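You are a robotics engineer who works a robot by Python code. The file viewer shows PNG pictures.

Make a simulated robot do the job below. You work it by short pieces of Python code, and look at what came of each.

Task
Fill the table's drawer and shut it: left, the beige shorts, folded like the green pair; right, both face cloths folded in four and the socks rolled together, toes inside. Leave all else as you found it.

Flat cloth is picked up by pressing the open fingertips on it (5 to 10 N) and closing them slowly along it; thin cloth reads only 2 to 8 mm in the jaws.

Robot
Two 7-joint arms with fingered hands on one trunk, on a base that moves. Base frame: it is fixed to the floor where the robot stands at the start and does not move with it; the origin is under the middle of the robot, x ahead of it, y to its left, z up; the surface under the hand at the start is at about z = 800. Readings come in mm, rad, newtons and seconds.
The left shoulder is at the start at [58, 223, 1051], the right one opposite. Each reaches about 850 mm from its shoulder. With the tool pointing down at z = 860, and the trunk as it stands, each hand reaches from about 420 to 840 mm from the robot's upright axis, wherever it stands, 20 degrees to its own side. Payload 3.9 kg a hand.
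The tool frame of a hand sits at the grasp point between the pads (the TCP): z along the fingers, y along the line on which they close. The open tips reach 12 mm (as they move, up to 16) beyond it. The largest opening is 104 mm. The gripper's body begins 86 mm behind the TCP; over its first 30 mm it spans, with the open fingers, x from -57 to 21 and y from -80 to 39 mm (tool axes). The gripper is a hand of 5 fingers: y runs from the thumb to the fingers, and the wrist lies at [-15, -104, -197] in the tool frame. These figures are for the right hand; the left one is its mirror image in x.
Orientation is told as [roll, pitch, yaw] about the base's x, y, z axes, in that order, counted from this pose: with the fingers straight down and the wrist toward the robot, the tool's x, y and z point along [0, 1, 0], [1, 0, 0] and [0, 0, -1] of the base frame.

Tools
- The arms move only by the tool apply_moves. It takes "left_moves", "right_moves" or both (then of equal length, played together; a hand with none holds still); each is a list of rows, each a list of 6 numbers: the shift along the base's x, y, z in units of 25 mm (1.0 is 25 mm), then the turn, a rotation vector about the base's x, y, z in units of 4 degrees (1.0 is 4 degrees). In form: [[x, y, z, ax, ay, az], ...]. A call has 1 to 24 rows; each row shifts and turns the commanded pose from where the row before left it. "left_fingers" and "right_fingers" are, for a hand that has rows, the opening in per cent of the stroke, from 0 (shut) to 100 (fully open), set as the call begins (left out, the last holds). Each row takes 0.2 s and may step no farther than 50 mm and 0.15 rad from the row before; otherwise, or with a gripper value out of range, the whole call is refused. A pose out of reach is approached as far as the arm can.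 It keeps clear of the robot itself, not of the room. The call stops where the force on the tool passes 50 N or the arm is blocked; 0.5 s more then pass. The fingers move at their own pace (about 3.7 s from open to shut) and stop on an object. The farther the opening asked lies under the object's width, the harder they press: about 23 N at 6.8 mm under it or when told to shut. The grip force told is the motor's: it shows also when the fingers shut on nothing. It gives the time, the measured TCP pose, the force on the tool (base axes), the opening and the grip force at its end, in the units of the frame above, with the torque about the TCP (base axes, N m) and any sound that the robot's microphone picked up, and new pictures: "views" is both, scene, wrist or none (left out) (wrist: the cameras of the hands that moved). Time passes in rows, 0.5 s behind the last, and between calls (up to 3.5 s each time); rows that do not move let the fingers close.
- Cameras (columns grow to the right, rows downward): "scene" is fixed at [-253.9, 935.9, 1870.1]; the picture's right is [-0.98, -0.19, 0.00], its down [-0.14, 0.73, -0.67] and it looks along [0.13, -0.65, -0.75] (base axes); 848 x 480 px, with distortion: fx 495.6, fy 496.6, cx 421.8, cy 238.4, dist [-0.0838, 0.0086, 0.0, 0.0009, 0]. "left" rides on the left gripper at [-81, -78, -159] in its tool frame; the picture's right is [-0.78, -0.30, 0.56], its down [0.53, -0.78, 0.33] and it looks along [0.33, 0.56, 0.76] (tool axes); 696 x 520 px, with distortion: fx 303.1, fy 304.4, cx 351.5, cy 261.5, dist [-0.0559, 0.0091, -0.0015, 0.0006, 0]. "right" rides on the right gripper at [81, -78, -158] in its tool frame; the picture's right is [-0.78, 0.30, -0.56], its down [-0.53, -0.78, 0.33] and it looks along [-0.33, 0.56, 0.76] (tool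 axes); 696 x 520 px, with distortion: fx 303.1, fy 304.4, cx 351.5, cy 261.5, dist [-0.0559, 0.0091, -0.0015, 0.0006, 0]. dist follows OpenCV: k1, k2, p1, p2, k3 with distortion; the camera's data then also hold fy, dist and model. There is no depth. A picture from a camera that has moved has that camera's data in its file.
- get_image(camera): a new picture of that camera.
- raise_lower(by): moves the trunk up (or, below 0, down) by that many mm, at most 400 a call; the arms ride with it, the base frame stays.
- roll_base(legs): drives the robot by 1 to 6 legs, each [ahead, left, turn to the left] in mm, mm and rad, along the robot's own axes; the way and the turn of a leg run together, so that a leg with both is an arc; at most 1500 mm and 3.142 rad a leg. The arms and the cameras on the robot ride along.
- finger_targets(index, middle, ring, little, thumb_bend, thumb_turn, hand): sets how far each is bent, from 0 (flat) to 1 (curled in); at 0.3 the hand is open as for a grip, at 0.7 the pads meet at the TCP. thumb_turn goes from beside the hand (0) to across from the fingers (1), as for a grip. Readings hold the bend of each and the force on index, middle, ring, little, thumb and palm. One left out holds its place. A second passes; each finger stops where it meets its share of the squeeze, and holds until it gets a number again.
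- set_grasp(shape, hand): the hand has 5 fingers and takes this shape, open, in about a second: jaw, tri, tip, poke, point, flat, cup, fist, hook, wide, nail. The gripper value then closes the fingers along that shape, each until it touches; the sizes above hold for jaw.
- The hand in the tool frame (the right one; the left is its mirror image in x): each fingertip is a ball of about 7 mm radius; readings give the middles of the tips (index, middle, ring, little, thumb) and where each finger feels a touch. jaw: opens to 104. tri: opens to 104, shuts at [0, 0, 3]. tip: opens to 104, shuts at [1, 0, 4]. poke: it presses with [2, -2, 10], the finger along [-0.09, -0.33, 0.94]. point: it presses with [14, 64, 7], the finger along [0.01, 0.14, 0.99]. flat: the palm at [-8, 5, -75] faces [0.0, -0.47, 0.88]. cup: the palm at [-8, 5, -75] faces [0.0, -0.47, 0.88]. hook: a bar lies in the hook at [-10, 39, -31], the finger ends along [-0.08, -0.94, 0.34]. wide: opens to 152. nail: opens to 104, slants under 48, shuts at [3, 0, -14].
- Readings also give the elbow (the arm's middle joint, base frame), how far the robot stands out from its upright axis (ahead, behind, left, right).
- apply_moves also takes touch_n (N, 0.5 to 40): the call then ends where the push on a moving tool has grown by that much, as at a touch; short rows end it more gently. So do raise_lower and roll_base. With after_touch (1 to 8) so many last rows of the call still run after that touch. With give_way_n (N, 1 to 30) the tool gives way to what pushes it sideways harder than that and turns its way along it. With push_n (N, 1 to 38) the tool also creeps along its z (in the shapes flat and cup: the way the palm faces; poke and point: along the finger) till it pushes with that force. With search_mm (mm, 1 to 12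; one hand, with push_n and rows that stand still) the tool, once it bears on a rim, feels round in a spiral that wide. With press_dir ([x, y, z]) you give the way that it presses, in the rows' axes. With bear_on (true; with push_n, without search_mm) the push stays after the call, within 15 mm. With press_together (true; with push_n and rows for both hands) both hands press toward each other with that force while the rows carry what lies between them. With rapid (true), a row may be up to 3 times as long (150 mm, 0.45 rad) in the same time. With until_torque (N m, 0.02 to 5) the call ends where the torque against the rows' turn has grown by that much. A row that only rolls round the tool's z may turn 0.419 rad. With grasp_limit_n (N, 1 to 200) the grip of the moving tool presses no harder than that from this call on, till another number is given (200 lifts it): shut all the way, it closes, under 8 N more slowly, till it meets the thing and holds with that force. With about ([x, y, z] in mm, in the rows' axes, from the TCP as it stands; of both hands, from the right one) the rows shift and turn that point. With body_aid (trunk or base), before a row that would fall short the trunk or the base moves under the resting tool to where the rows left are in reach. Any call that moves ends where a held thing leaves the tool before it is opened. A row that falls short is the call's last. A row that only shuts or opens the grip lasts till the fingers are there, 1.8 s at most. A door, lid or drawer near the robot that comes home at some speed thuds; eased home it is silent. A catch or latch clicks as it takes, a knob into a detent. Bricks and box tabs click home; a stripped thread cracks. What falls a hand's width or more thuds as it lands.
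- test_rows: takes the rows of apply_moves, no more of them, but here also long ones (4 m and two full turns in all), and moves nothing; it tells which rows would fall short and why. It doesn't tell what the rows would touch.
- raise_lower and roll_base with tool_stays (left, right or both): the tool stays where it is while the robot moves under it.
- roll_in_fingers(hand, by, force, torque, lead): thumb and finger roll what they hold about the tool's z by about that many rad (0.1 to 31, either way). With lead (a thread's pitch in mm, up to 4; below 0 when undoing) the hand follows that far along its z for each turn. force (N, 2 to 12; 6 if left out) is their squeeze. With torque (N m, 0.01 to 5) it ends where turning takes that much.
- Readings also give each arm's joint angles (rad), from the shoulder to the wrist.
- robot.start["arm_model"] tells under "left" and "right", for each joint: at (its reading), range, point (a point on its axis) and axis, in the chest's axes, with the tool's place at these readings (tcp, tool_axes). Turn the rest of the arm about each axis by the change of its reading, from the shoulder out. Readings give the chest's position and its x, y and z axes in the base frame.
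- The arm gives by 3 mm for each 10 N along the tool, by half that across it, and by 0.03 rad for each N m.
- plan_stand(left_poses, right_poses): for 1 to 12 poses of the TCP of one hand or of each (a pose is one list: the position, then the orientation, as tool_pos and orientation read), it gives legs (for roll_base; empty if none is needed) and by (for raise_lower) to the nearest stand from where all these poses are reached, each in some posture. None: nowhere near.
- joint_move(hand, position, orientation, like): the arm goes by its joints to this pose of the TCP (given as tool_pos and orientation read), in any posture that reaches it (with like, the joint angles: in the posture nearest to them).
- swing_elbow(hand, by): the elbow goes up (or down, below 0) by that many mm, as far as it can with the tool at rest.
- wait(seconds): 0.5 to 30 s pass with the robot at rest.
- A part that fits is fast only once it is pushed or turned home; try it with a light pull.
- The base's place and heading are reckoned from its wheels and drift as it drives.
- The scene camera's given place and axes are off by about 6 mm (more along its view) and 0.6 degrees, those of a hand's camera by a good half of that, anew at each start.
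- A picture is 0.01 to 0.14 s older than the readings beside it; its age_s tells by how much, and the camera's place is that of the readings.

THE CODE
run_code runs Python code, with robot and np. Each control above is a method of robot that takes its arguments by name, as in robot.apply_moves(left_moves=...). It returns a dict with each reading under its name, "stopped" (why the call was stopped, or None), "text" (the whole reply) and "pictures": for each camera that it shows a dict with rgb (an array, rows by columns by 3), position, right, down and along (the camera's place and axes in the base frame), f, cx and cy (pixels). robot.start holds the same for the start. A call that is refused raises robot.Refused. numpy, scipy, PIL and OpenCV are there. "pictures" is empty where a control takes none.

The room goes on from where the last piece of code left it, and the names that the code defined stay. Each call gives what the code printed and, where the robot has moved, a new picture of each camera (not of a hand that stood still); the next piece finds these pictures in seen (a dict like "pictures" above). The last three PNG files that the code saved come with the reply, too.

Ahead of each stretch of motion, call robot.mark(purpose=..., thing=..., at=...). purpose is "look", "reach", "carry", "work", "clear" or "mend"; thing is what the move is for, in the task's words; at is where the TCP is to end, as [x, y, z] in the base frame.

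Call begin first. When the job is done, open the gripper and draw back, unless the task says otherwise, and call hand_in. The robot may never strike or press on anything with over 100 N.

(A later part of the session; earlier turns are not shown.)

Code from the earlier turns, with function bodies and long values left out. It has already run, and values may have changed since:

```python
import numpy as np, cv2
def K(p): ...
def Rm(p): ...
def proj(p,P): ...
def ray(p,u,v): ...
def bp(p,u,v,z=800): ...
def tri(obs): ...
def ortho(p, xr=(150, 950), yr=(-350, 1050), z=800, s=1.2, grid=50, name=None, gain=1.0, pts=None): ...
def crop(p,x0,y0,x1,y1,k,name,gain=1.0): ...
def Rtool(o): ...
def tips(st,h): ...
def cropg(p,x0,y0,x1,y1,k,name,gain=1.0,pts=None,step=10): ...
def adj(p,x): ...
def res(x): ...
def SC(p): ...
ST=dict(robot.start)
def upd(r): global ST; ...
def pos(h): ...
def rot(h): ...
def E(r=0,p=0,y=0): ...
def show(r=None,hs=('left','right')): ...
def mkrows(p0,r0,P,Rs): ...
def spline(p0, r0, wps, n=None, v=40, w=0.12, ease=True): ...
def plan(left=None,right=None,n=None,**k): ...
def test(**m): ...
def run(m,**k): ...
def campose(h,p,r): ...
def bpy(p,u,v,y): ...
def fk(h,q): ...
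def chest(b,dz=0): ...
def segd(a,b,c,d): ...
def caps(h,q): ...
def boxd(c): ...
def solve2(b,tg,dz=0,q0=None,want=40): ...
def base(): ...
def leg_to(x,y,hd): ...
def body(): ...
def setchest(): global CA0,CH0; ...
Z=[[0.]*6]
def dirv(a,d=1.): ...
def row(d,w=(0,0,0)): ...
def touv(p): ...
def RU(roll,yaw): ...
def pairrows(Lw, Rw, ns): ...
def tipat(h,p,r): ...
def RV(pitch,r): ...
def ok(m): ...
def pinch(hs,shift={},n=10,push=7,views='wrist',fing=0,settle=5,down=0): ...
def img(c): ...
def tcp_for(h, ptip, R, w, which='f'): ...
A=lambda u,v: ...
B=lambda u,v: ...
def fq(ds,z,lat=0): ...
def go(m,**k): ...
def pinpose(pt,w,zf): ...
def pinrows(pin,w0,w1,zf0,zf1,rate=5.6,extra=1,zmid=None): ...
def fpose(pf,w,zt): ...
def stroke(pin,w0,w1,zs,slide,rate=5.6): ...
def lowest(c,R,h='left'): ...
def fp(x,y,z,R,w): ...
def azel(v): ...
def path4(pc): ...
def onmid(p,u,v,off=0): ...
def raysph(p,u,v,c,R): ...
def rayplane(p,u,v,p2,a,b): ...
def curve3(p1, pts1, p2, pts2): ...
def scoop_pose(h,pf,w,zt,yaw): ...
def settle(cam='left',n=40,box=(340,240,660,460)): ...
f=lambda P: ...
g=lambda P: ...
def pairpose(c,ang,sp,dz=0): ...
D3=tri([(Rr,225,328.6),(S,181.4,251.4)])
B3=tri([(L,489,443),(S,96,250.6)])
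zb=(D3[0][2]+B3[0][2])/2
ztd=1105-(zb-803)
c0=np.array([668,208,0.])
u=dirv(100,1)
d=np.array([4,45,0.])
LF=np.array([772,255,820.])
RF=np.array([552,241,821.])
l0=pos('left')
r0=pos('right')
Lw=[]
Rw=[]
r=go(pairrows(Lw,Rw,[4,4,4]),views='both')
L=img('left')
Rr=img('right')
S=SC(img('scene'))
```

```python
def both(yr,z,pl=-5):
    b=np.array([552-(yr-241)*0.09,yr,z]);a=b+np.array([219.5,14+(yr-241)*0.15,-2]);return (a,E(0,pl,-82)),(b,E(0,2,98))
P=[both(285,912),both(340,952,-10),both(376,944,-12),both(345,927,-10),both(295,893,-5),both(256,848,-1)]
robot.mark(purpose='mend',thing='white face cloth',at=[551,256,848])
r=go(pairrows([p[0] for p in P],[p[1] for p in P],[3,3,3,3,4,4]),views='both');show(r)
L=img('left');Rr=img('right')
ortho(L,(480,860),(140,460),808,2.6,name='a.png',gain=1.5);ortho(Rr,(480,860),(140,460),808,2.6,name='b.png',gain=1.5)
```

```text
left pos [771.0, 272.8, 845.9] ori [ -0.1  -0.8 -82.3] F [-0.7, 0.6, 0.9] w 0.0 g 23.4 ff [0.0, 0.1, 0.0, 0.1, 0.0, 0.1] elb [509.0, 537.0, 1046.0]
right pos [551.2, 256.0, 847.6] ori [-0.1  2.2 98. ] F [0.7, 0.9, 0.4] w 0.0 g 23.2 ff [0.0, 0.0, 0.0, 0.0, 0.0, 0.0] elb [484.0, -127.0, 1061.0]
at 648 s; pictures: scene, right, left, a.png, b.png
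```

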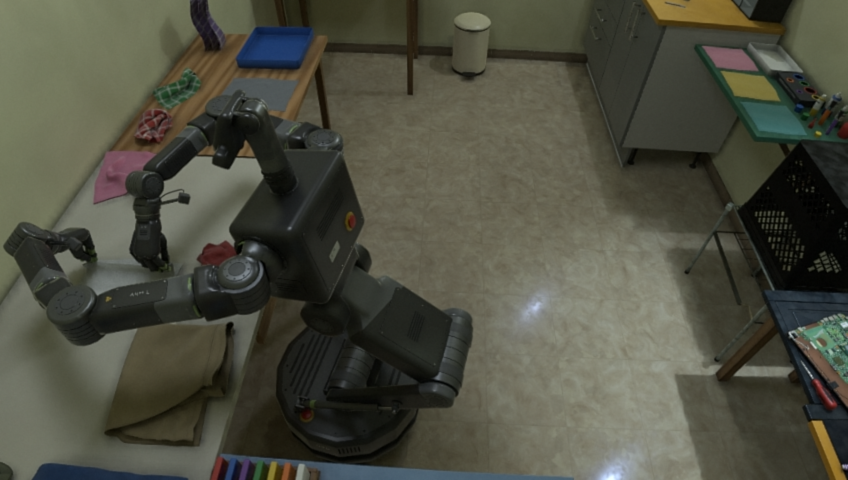

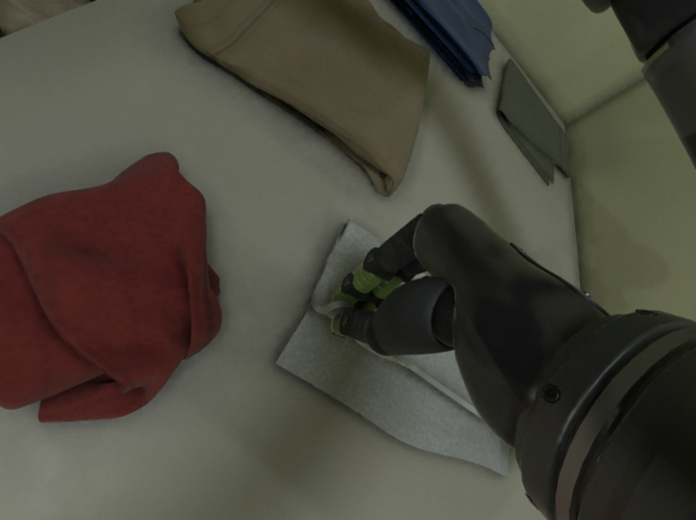

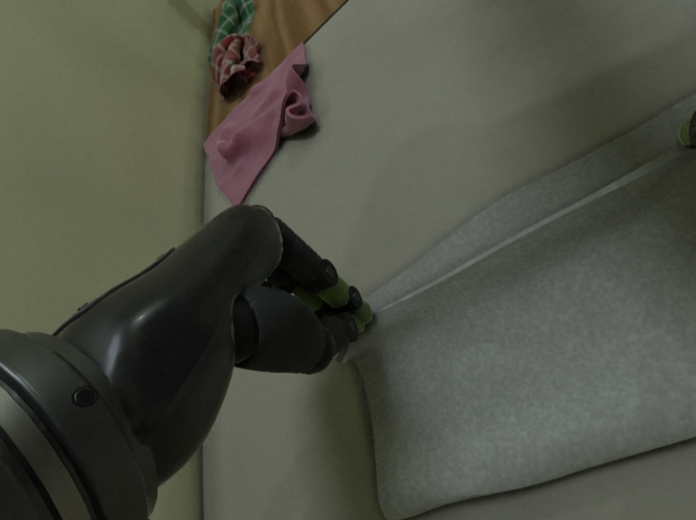

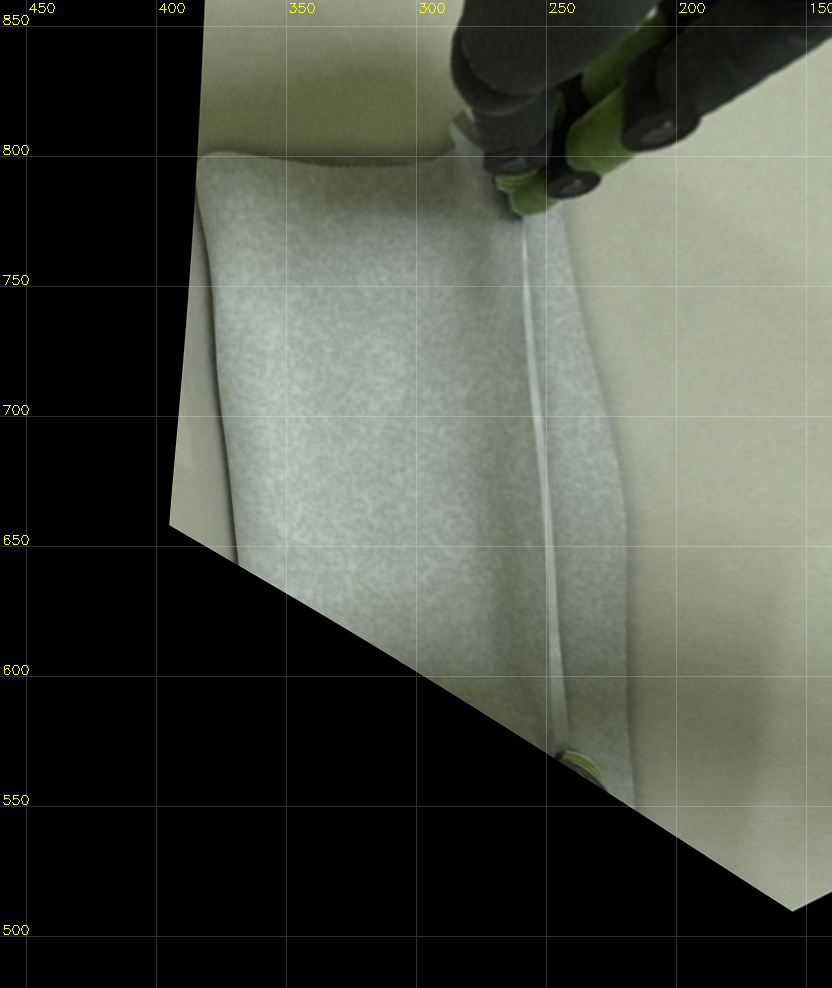

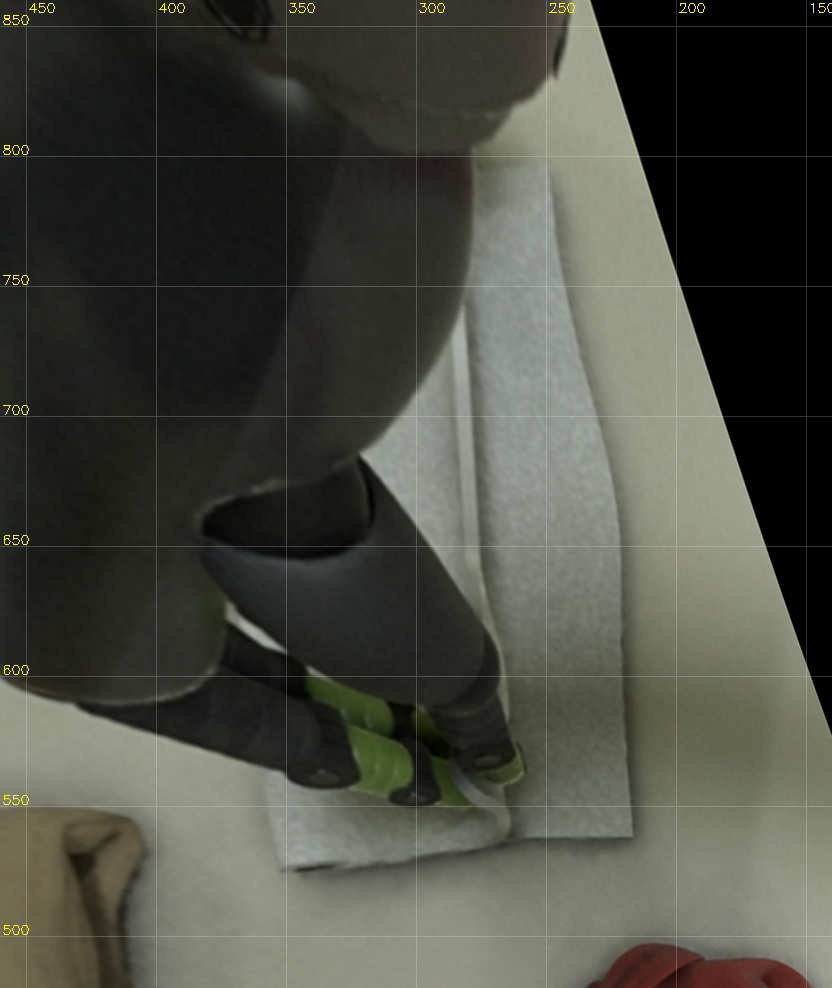

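```python
LF=np.array([772,254,822.]);RF=np.array([552,240,826.])
r=go(pairrows([(LF,E(0,0,-83))],[(RF,E(0,6,97))],[4]));show(r)
d=dirv(-83,1)
robot.mark(purpose='clear',thing='white face cloth',at=[570,180,930])
Lw=[(LF+d*1+[0,0,1],None),(LF+d*9+[0,0,4],None),(LF+d*13+[0,0,40],None),(LF+[-10,10,100],E(0,0,-60))]
Rw=[(RF+d*1+[0,0,1],None),(RF+d*9+[0,0,4],None),(RF+d*13+[0,0,40],None),(RF+[10,-70,100],E(0,0,75))]
r=go(pairrows(Lw,Rw,[2,3,3,5]),left_fingers=35,right_fingers=35,views='both');show(r)
L=img('left');Rr=img('right')
ortho(L,(480,860),(140,460),808,2.6,name='a.png',gain=1.5);ortho(Rr,(480,860),(140,460),808,2.6,name='b.png',gain=1.5)
```

```text
left pos [771.3, 253.9, 822.2] ori [  0.1   0.  -82.8] F [-0.6, 0.5, 1.0] w 0.0 g 23.0 ff [0.0, 0.0, 0.0, 0.0, 0.0, 0.1] elb [515.0, 523.0, 1035.0]
right pos [551.6, 240.3, 826.9] ori [-0.1  6.  96.6] F [0.9, 1.1, 0.9] w 0.0 g 23.0 ff [0.0, 0.0, 0.0, 0.1, 0.0, 0.0] elb [483.0, -130.0, 1060.0]
left pos [762.8, 263.9, 921.8] ori [ -0.2  -0.2 -60.1] F [0.4, 0.3, 0.5] w 35.1 g 0.1 ff [0.0, 0.0, 0.0, 0.0, 0.1, 0.0] elb [491.0, 559.0, 1101.0]
right pos [561.9, 170.1, 925.9] ori [ 0.1  0.  74.9] F [-0.2, 0.3, 0.1] w 36.5 g 0.0 ff [0.0, 0.0, 0.0, 0.1, 0.0, 0.0] elb [436.0, -217.0, 1114.0]
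at 654 s; pictures: scene, right, left, a.png, b.png
```

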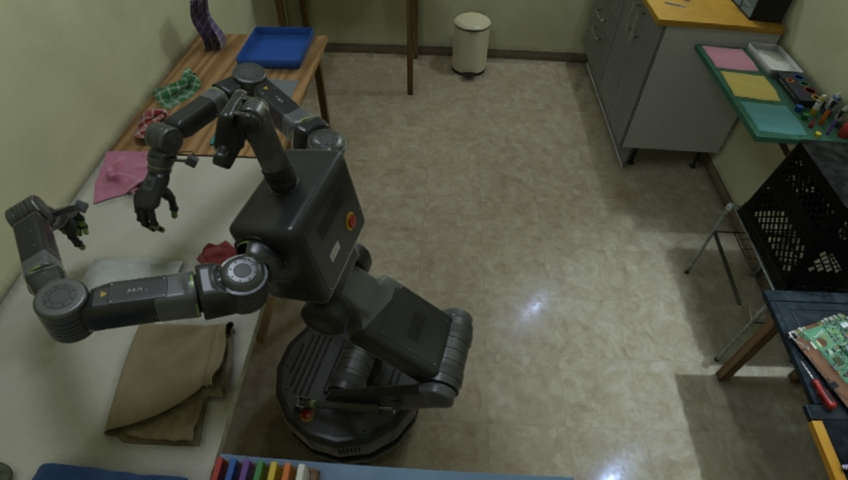

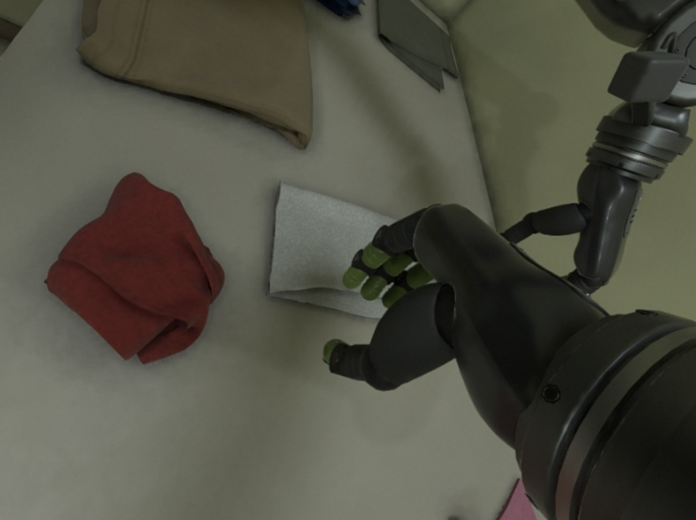

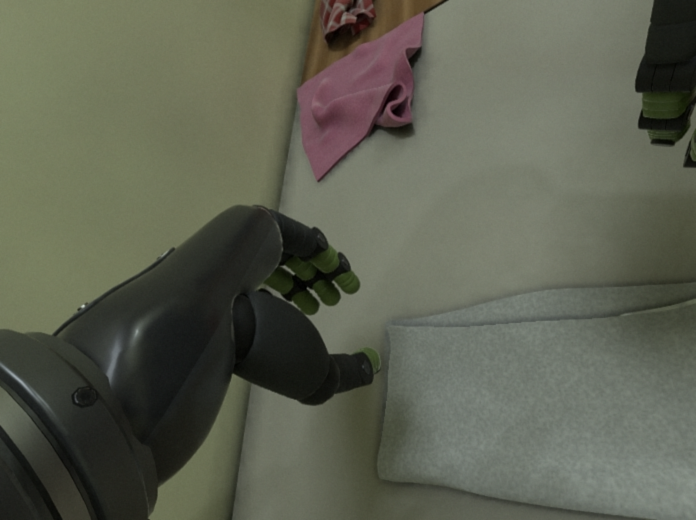

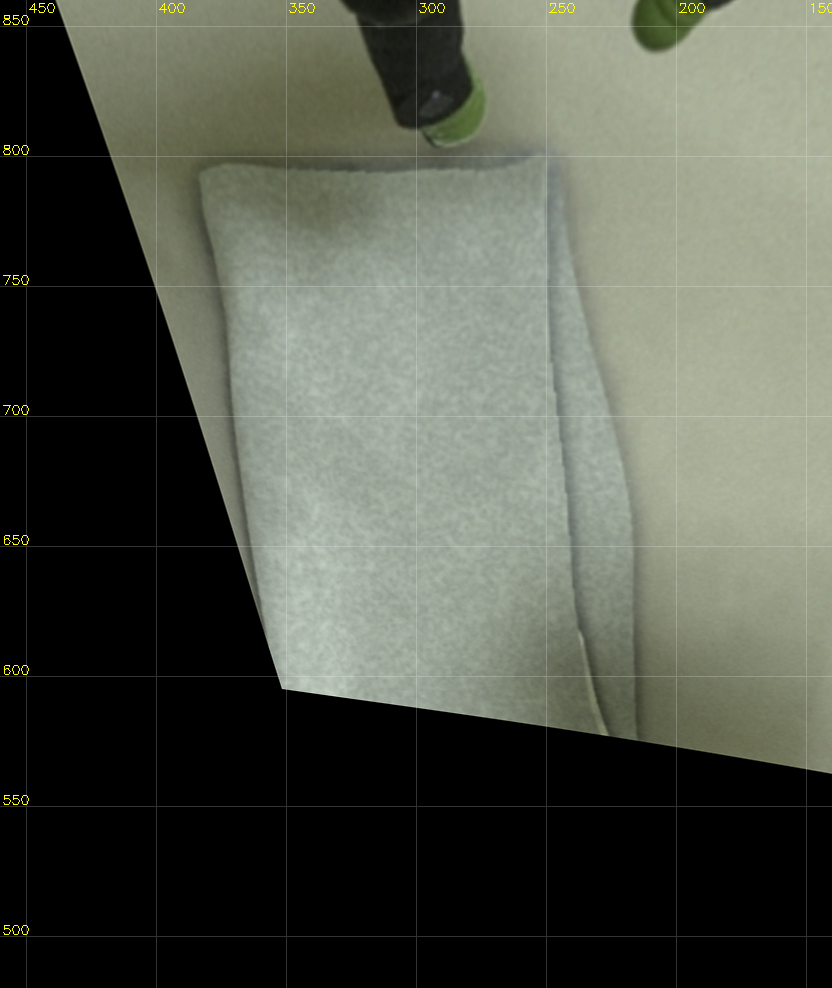

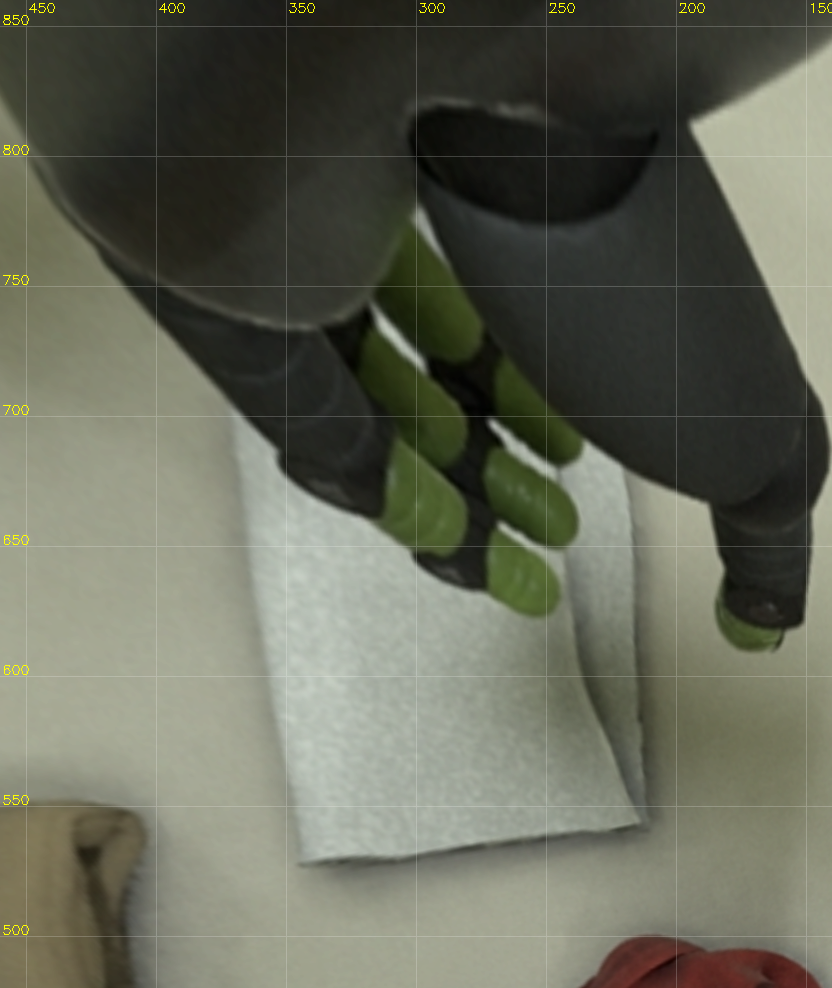

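```python
YA=5
pg,Rg=pinpose(np.array([770,294,815.0]),30,808);print(pg.round(1),Rg.as_euler('xyz',degrees=True).round(1))
u=dirv(188,1);pc=pg+dirv(185,12);pc[2]=812
def path2(pc): return [(pc+u*22+[0,0,66],E(0,4,5)),(pc+u*100+[0,0,114],E(0,-8,5)),(pc+u*165+[0,0,96],E(0,-14,5)),(pc+u*202+[0,0,56],E(0,-15,5)),(pc+u*220+[0,0,20],E(0,-12,5))]
Rw0=(np.array([600,-10,940.]),E(0,-8,65))
m=pairrows([(pg+[0,0,40],Rg),(pg,Rg)]+path2(pc),[Rw0]*7,[8,1,2,3,3,2,2])
t=robot.test_rows(**m)['text'];print(t[:500])
if 'fall short' not in t:
    robot.mark(purpose='reach',thing='white face cloth',at=[float(a) for a in pg])
    r=go(pairrows([(pg+[0,0,45],Rg),(pg+[0,0,6],Rg)],[(Rw0[0]+[0,15,0],Rw0[1]),Rw0],[10,4]),left_fingers=29,views='wrist');show(r)
    L=img('left');print(tips(ST,'left').round());ortho(L,(700,860),(210,400),809,5,name='a.png',gain=1.5)
```

```text
[793.2 296.  815.1] [0.  8.3 5. ]
every row is in reach
left fingertips at the last pose, as now bent (base frame): [[588.0, 260.0, 833.0], [587.0, 277.0, 834.0], [585.0, 294.0, 838.0], [583.0, 309.0, 850.0], [538.0, 262.0, 824.0]]
right fingertips at the last pose, as now bent (base frame): [[605.0, 16.0, 940.0], [620.0, 9.0, 940.0], [636.0, 2.0, 944.0], [650.0, -4.0, 956.0], [589.0, -34.0, 933.0]]
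left pos [792.8, 296.1, 821.2] ori [0.2 8.4 5. ] F [0.4, 0.1, 0.4] w 30.0 g 0.1 ff [0.0, 0.0, 0.0, 0.0, 0.0, 0.0] elb [509.0, 511.0, 1119.0]
right pos [599.7, -10.0, 940.1] ori [-0.2 -8.  65.3] F [-0.2, 0.4, 0.2] w 36.5 g 0.0 ff [0.0, 0.0, 0.0, 0.1, 0.0, 0.0] elb [327.0, -328.0, 1074.0]
[[814. 292. 814.]
 [813. 309. 814.]
 [813. 327. 818.]
 [816. 341. 830.]
 [769. 295. 822.]]
at 658 s; pictures: scene, right, left, a.png
```

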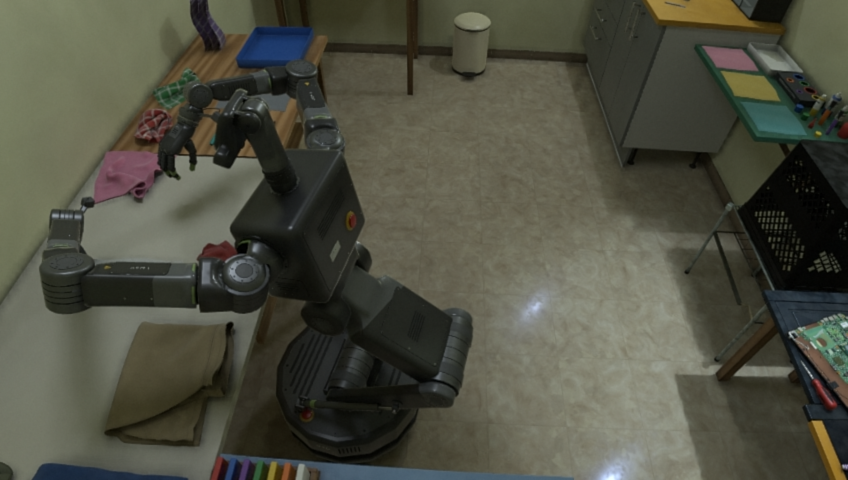

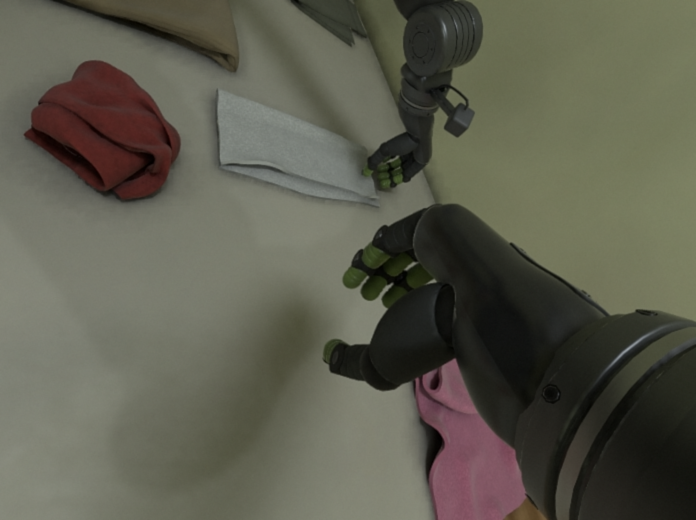

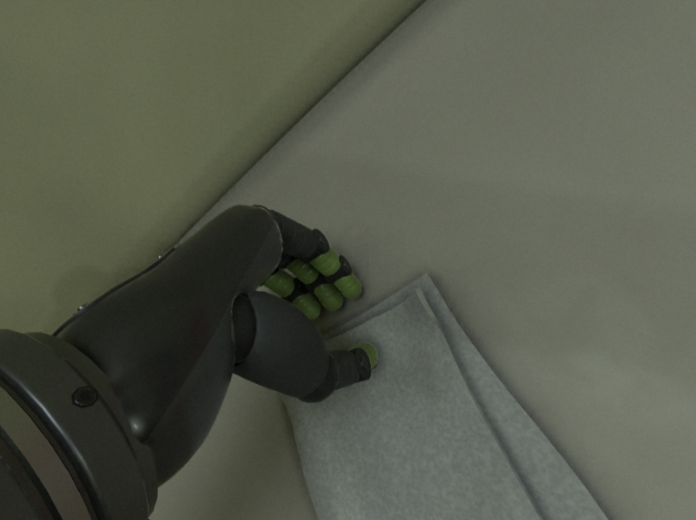

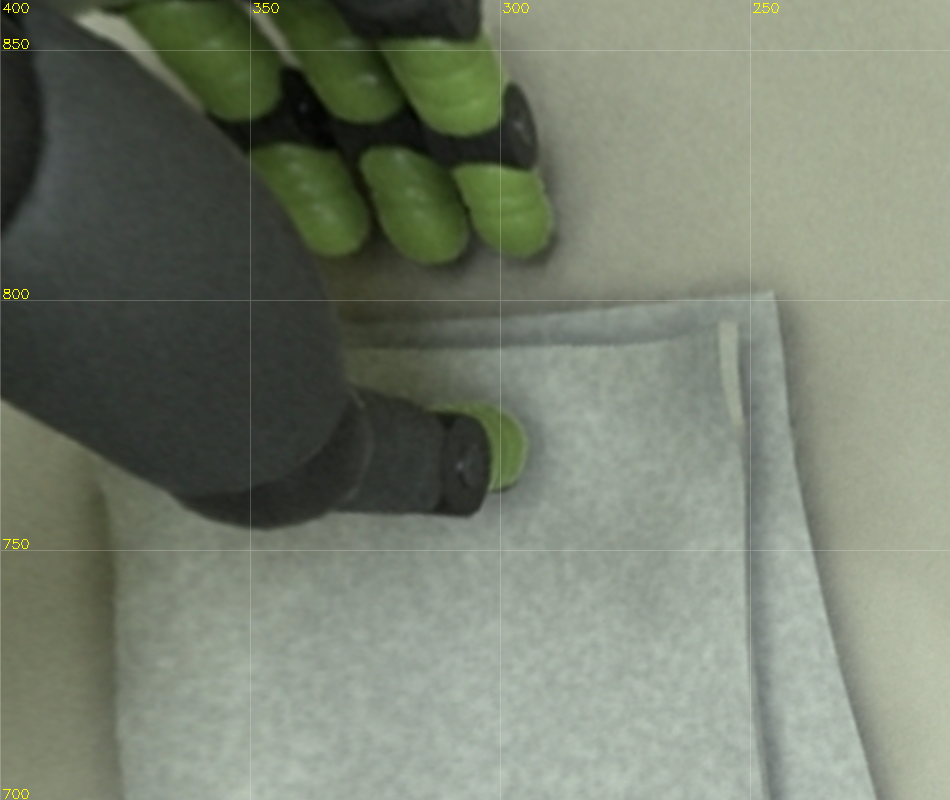

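```python
r=go(pairrows([(np.array([790.5,296,816.5]),Rg)],None,[2]))
r=upd(robot.apply_moves(left_moves=Z*5,push_n=6,press_dir=[0,0,-1]));show(r,['left']);print(tips(ST,'left').round(1))
```

```text
left pos [790.8, 296.1, 814.2] ori [0.1 8.1 5.1] F [0.0, 1.9, 7.0] w 30.0 g 0.1 ff [5.2, 0.2, 0.0, 0.2, 0.1, 0.1] elb [510.0, 510.0, 1119.0]
[[811.2 291.6 806.8]
 [811.5 308.9 807.4]
 [811.  326.7 811.3]
 [813.6 340.9 822.9]
 [767.4 294.6 815. ]]
at 660 s; pictures: scene, left
```

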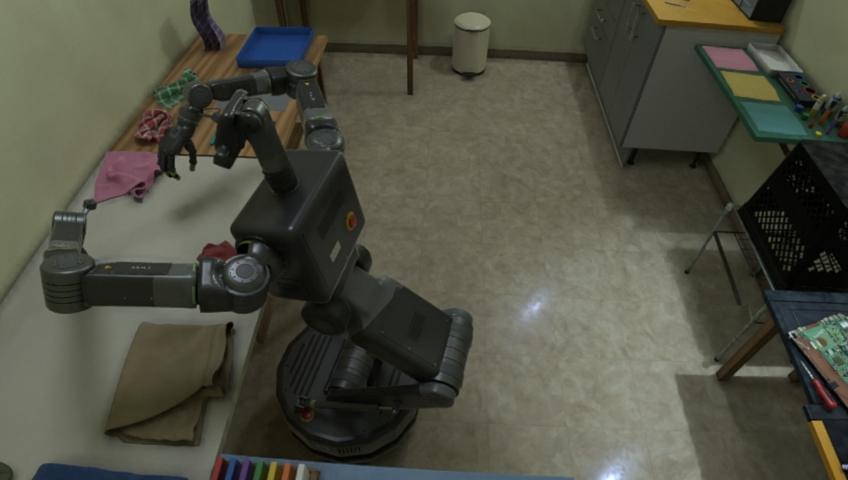

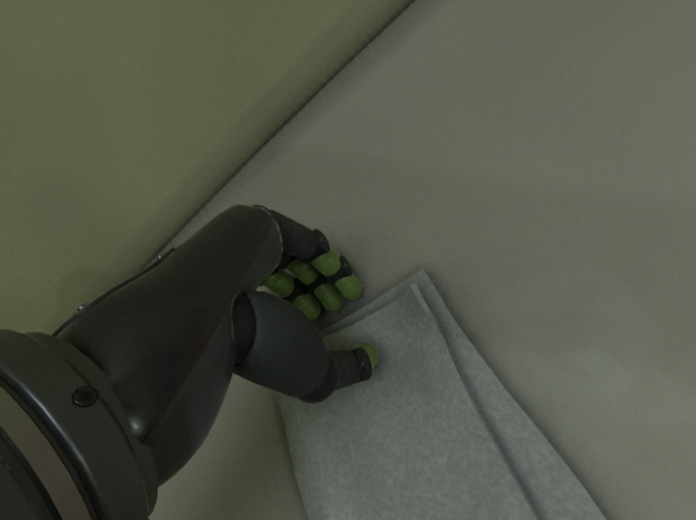

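```python
robot.mark(purpose='work',thing='white face cloth',at=[561,265,830])
n=5;rows=Z+[row(dirv(185,12/n),np.array([-np.sin(np.radians(5)),np.cos(np.radians(5)),0])*1.5/n)]*n+Z*3
print(rows[1])
r=upd(robot.apply_moves(left_moves=rows,left_fingers=0,push_n=5,press_dir=[0,0,-1]));show(r,['left']);print(tips(ST,'left').round(1))
pc=pos('left');pc[2]=812;P2=path2(pc)
r=go(pairrows([(pc+u*5+[0,0,30],E(0,8,5)),P2[0]],None,[2,2]),views='wrist');show(r,['left'])
Rr=img('right');crop(Rr,200,60,440,240,4,'a.png',1.6)
```

```text
[-0.09563469101680758, -0.008366951303775162, 0.0, -0.0065366807060743635, 0.07471460235688092, 0.0]
left pos [779.1, 294.8, 813.8] ori [-0.2  9.7  5. ] F [1.3, 0.2, 4.6] w 0.0 g 23.3 ff [0.0, 0.0, 0.0, 0.0, 0.1, 0.1] elb [508.0, 515.0, 1119.0]
[[781.6 289.5 808.8]
 [779.8 305.3 808.3]
 [776.5 323.3 813.6]
 [778.4 337.3 825.5]
 [767.4 295.  812.2]]
left pos [756.2, 292.3, 875.3] ori [0.3 4.1 5.1] F [0.3, 0.3, 0.3] w 0.0 g 23.6 ff [0.1, 0.0, 0.1, 0.0, 0.0, 0.0] elb [487.0, 533.0, 1158.0]
at 664 s; pictures: scene, left, a.png
```

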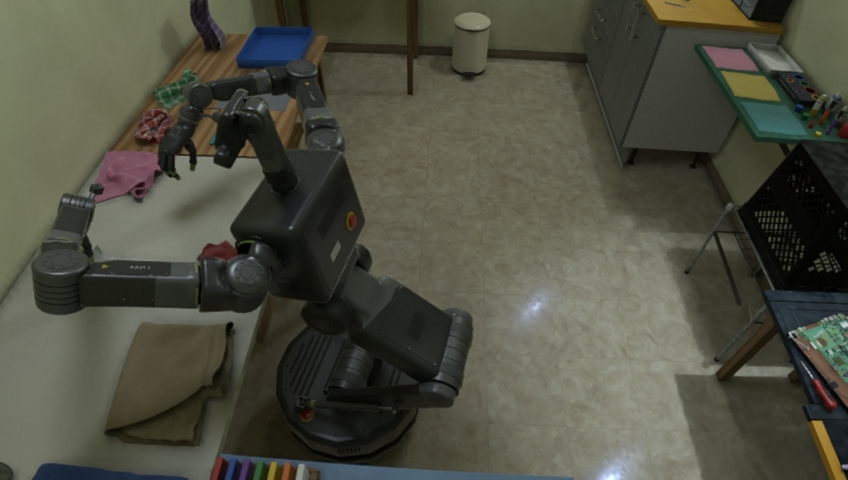

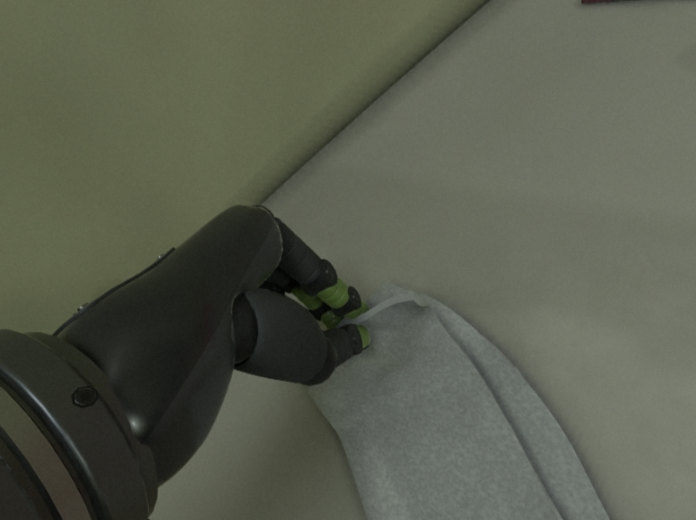

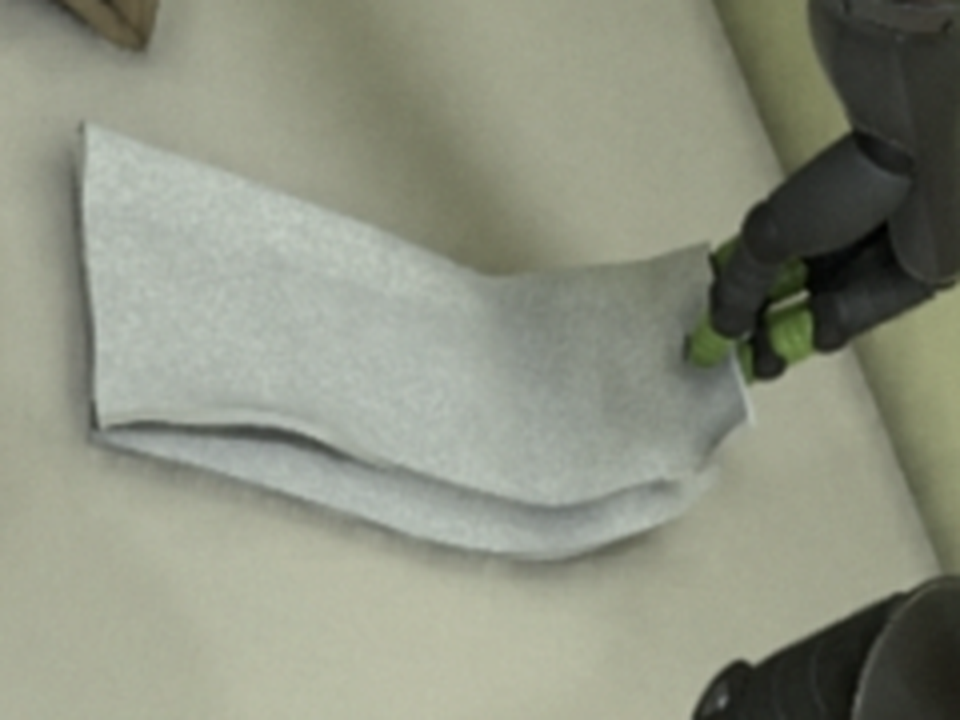

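```python
r=go(pairrows(P2[1:4],None,[5,4,4]),views='wrist');show(r,['left'])
Rr=img('right');L=img('left');crop(Rr,170,40,410,220,4,'a.png',1.6)
ortho(L,(480,720),(180,400),810,4,name='b.png',gain=1.6);ortho(Rr,(480,720),(180,400),810,4,name='c.png',gain=1.5)
```

```text
left pos [579.1, 266.4, 867.9] ori [ -0.1 -14.9   5. ] F [0.1, 0.2, 0.6] w 0.0 g 22.8 ff [0.1, 0.0, 0.0, 0.0, 0.0, 0.0] elb [477.0, 527.0, 1184.0]
at 667 s; pictures: scene, left, a.png, b.png, c.png
```

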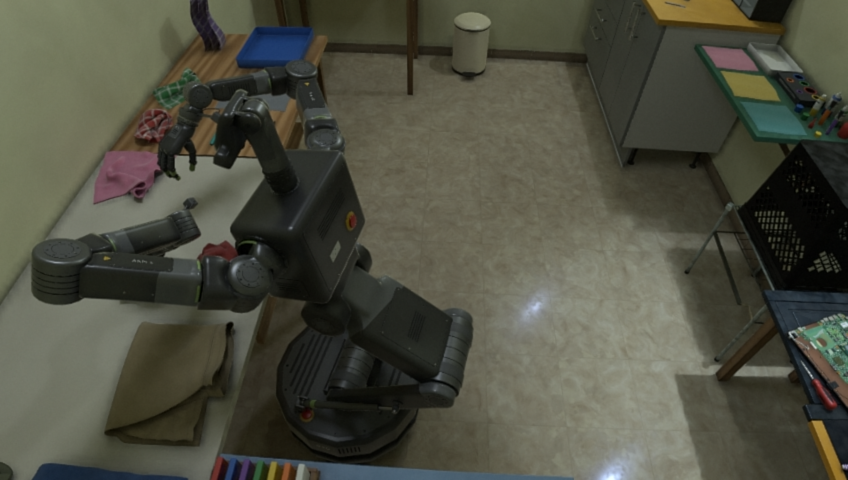

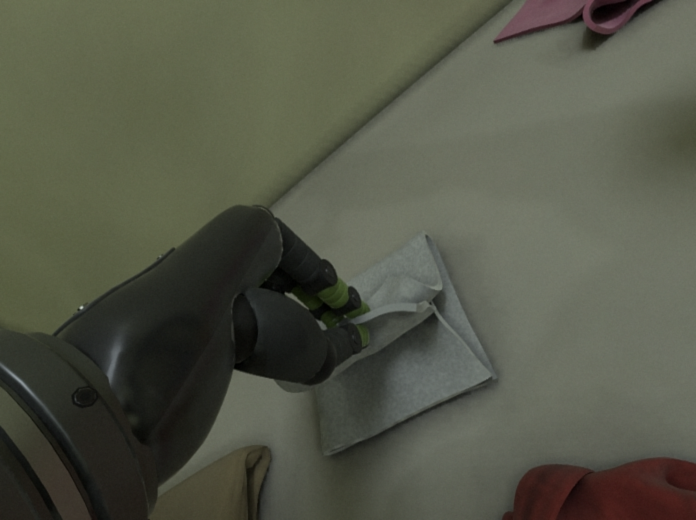

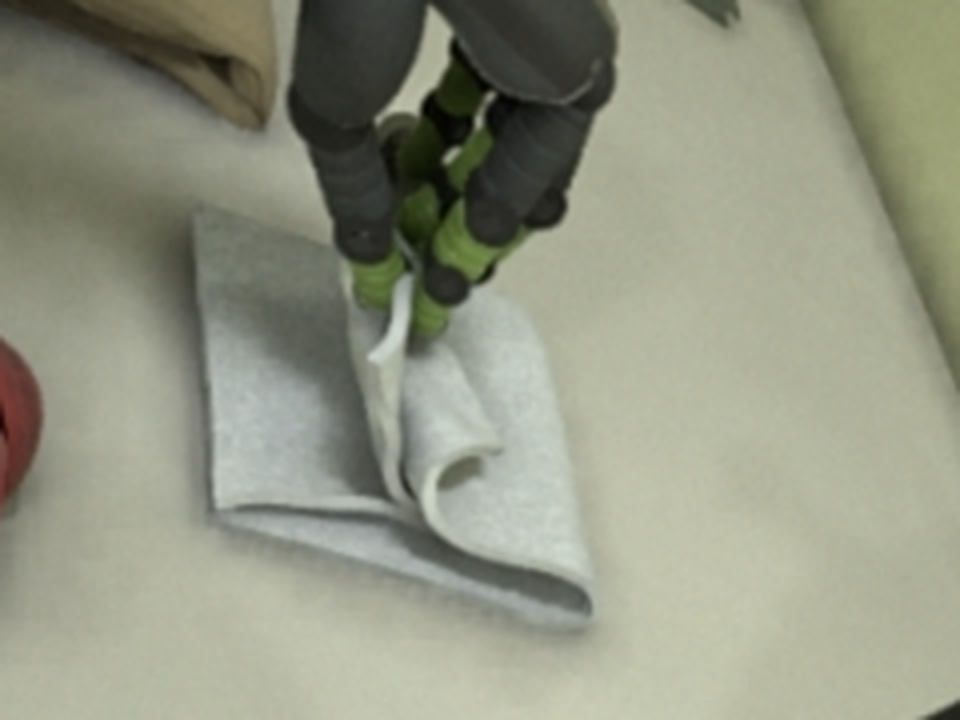

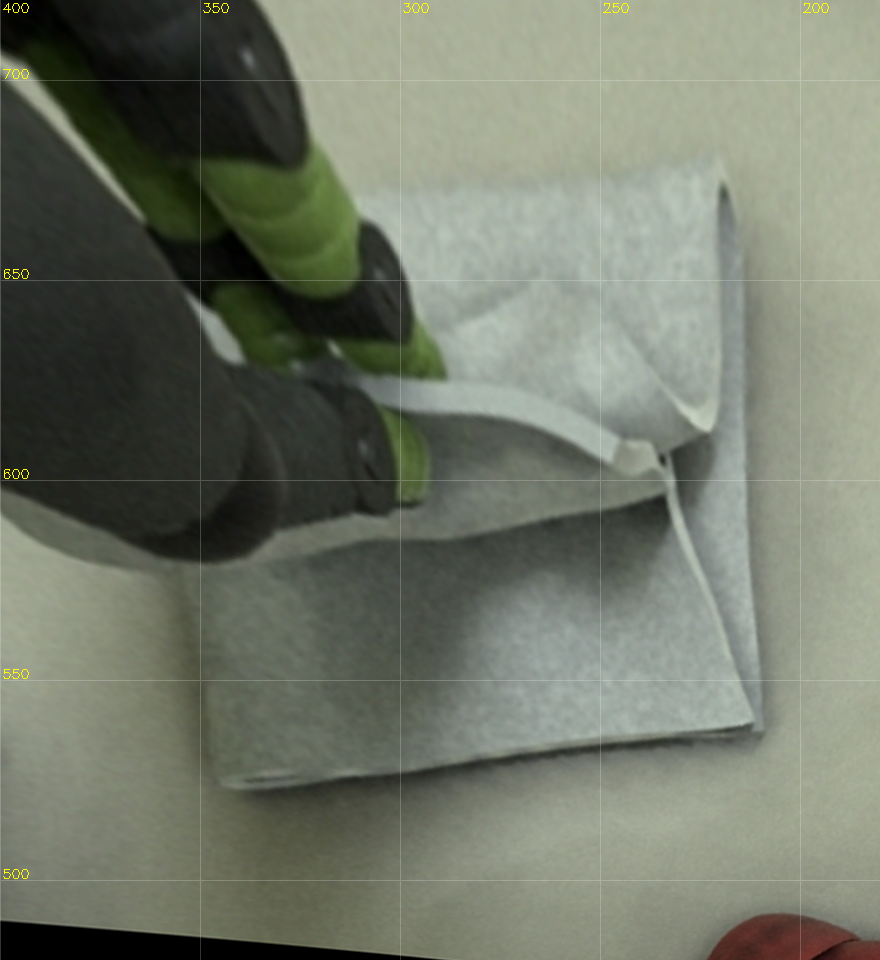

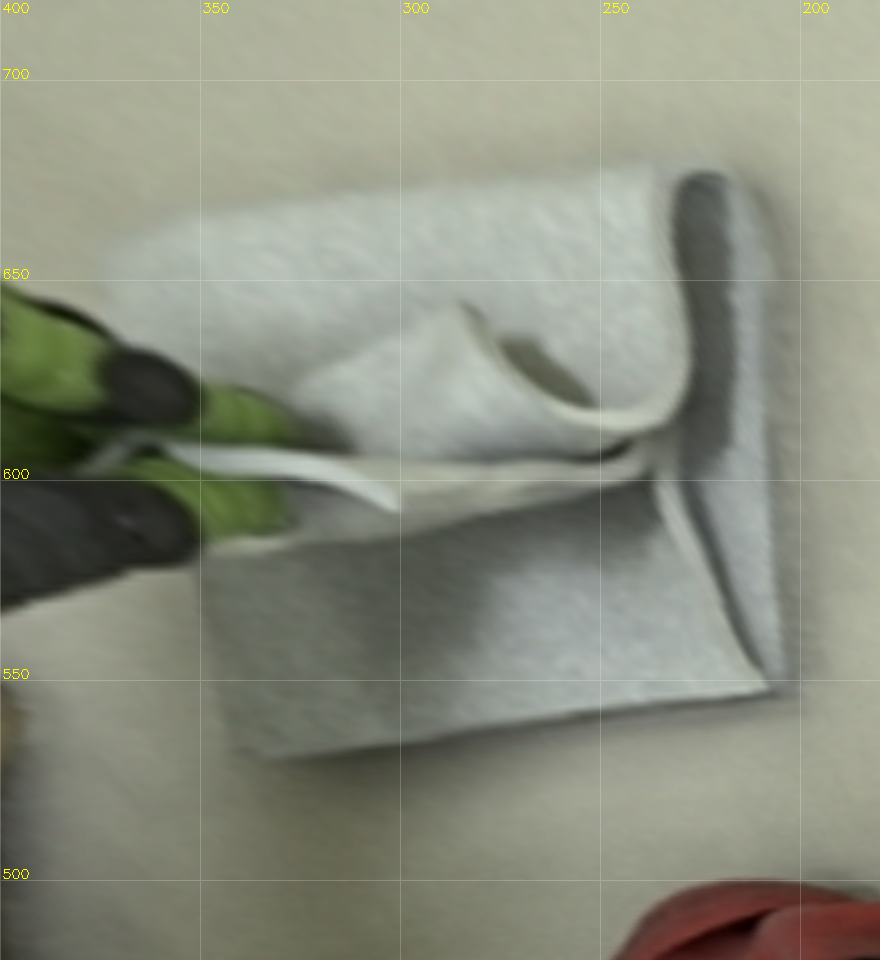

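```python
import inspect
ps=img('scene'); pr=img('right'); pl=img('left')
from PIL import Image
Image.fromarray(ps['rgb']).save('a.png'); Image.fromarray(pr['rgb']).save('b.png'); Image.fromarray(pl['rgb']).save('c.png')
print(pos('left'),pos('right'))
```

```text
[579.1 266.4 867.9] [599.8  -9.6 939.9]
at 667 s; pictures: a.png, b.png, c.png
```

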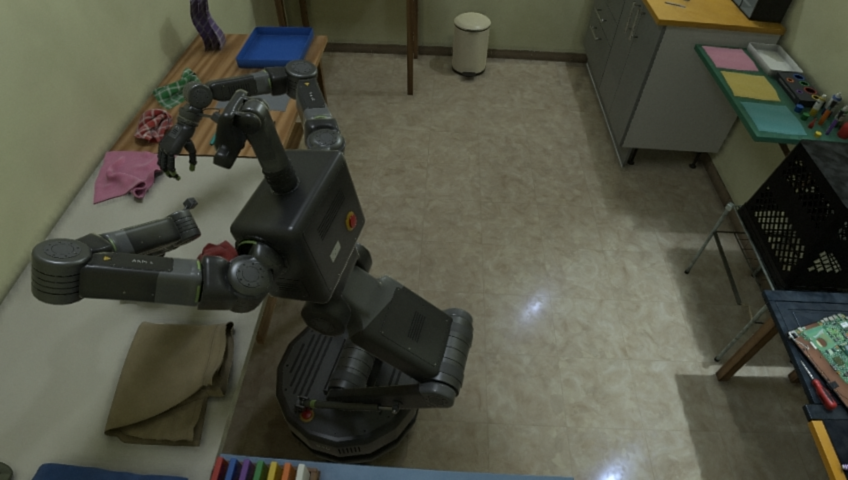

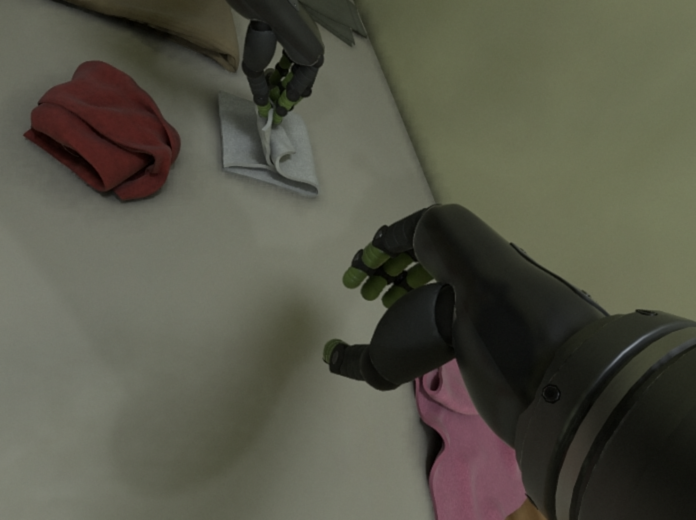

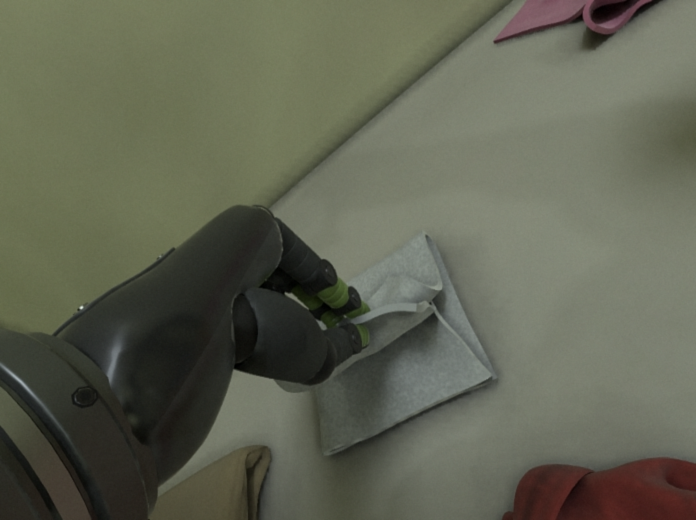

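```python
crop(pr,200,50,350,210,6,'a.png',1.6); crop(pl,260,210,520,470,3.5,'b.png',1.6)
show(); print(np.round(tips(ST,'left'),1))
```

```text
left pos [579.1, 266.4, 867.9] ori [ -0.1 -14.9   5. ] F [0.1, 0.2, 0.6] w 0.0 g 22.8 ff [0.1, 0.0, 0.0, 0.0, 0.0, 0.0] elb [477.0, 527.0, 1184.0]
right pos [599.8, -9.6, 939.9] ori [-0.3 -8.  65.3] F [-0.2, 0.1, 0.3] w 36.5 g 0.1 ff [0.0, 0.0, 0.0, 0.1, 0.0, 0.0] elb [328.0, -328.0, 1073.0]
[[583.  260.4 864.3]
 [580.5 278.7 864.9]
 [576.6 294.9 867.7]
 [573.3 308.5 879.9]
 [570.6 266.4 862.8]]
at 667 s; pictures: a.png, b.png
```

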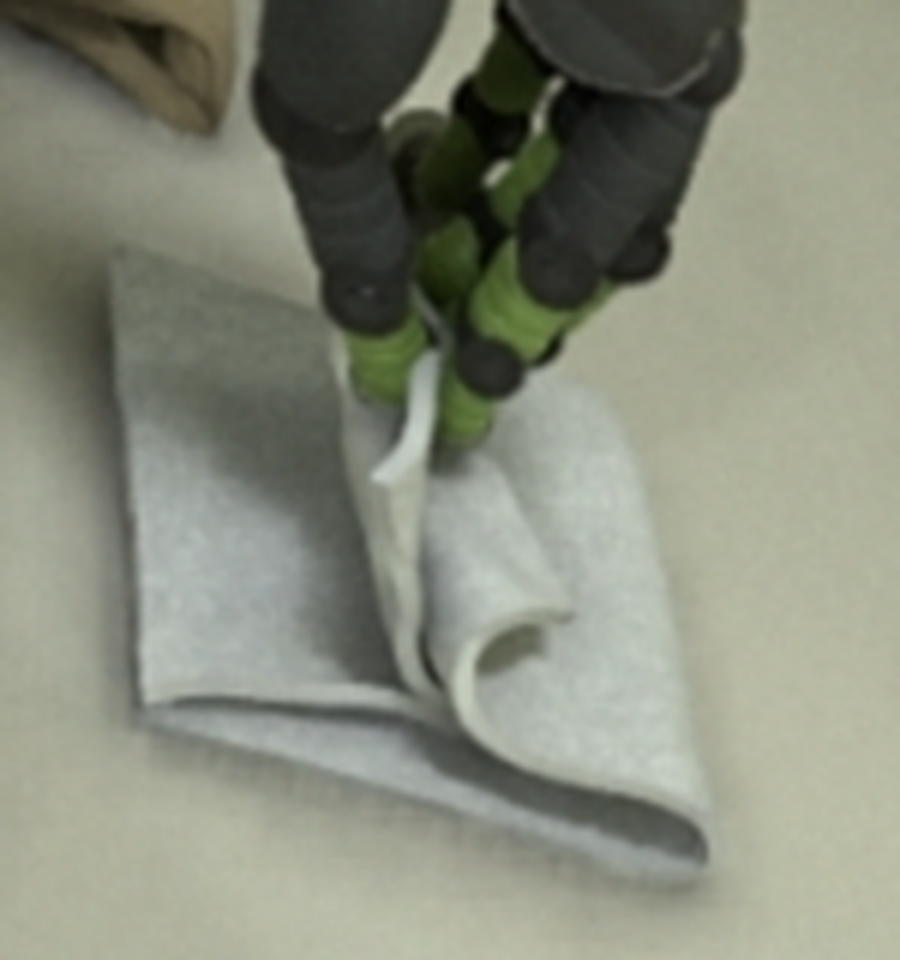

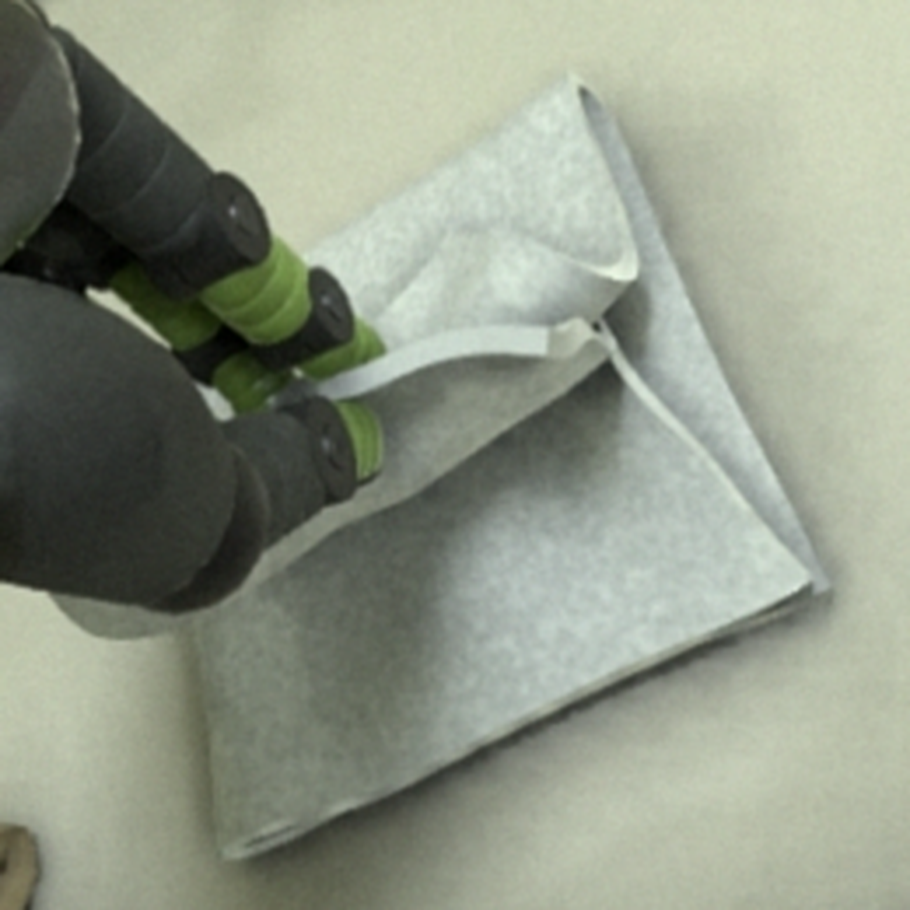

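```python
robot.mark(purpose="work",thing="white face cloth",at=[553,264,830])
m=pairrows([(np.array([563,265,856.]),E(0,-13,5)),(np.array([553,264,832.]),E(0,-12,5))],None,[4,5])
r=go(m);show(r,('left',))
pr=settle('right',box=(200,50,350,210)); pl=img('left')
crop(pr,200,50,350,210,6,'a.png',1.6); crop(pl,230,210,550,490,3,'b.png',1.6)
```

```text
left pos [553.8, 264.3, 832.2] ori [ -0.1 -12.4   4.9] F [0.3, 0.7, 2.0] w 0.0 g 23.5 ff [0.0, 0.0, 0.1, 0.0, 0.1, 0.0] elb [494.0, 510.0, 1164.0]
pictures 4 last diff 0
at 669 s; pictures: scene, left, a.png, b.png
```

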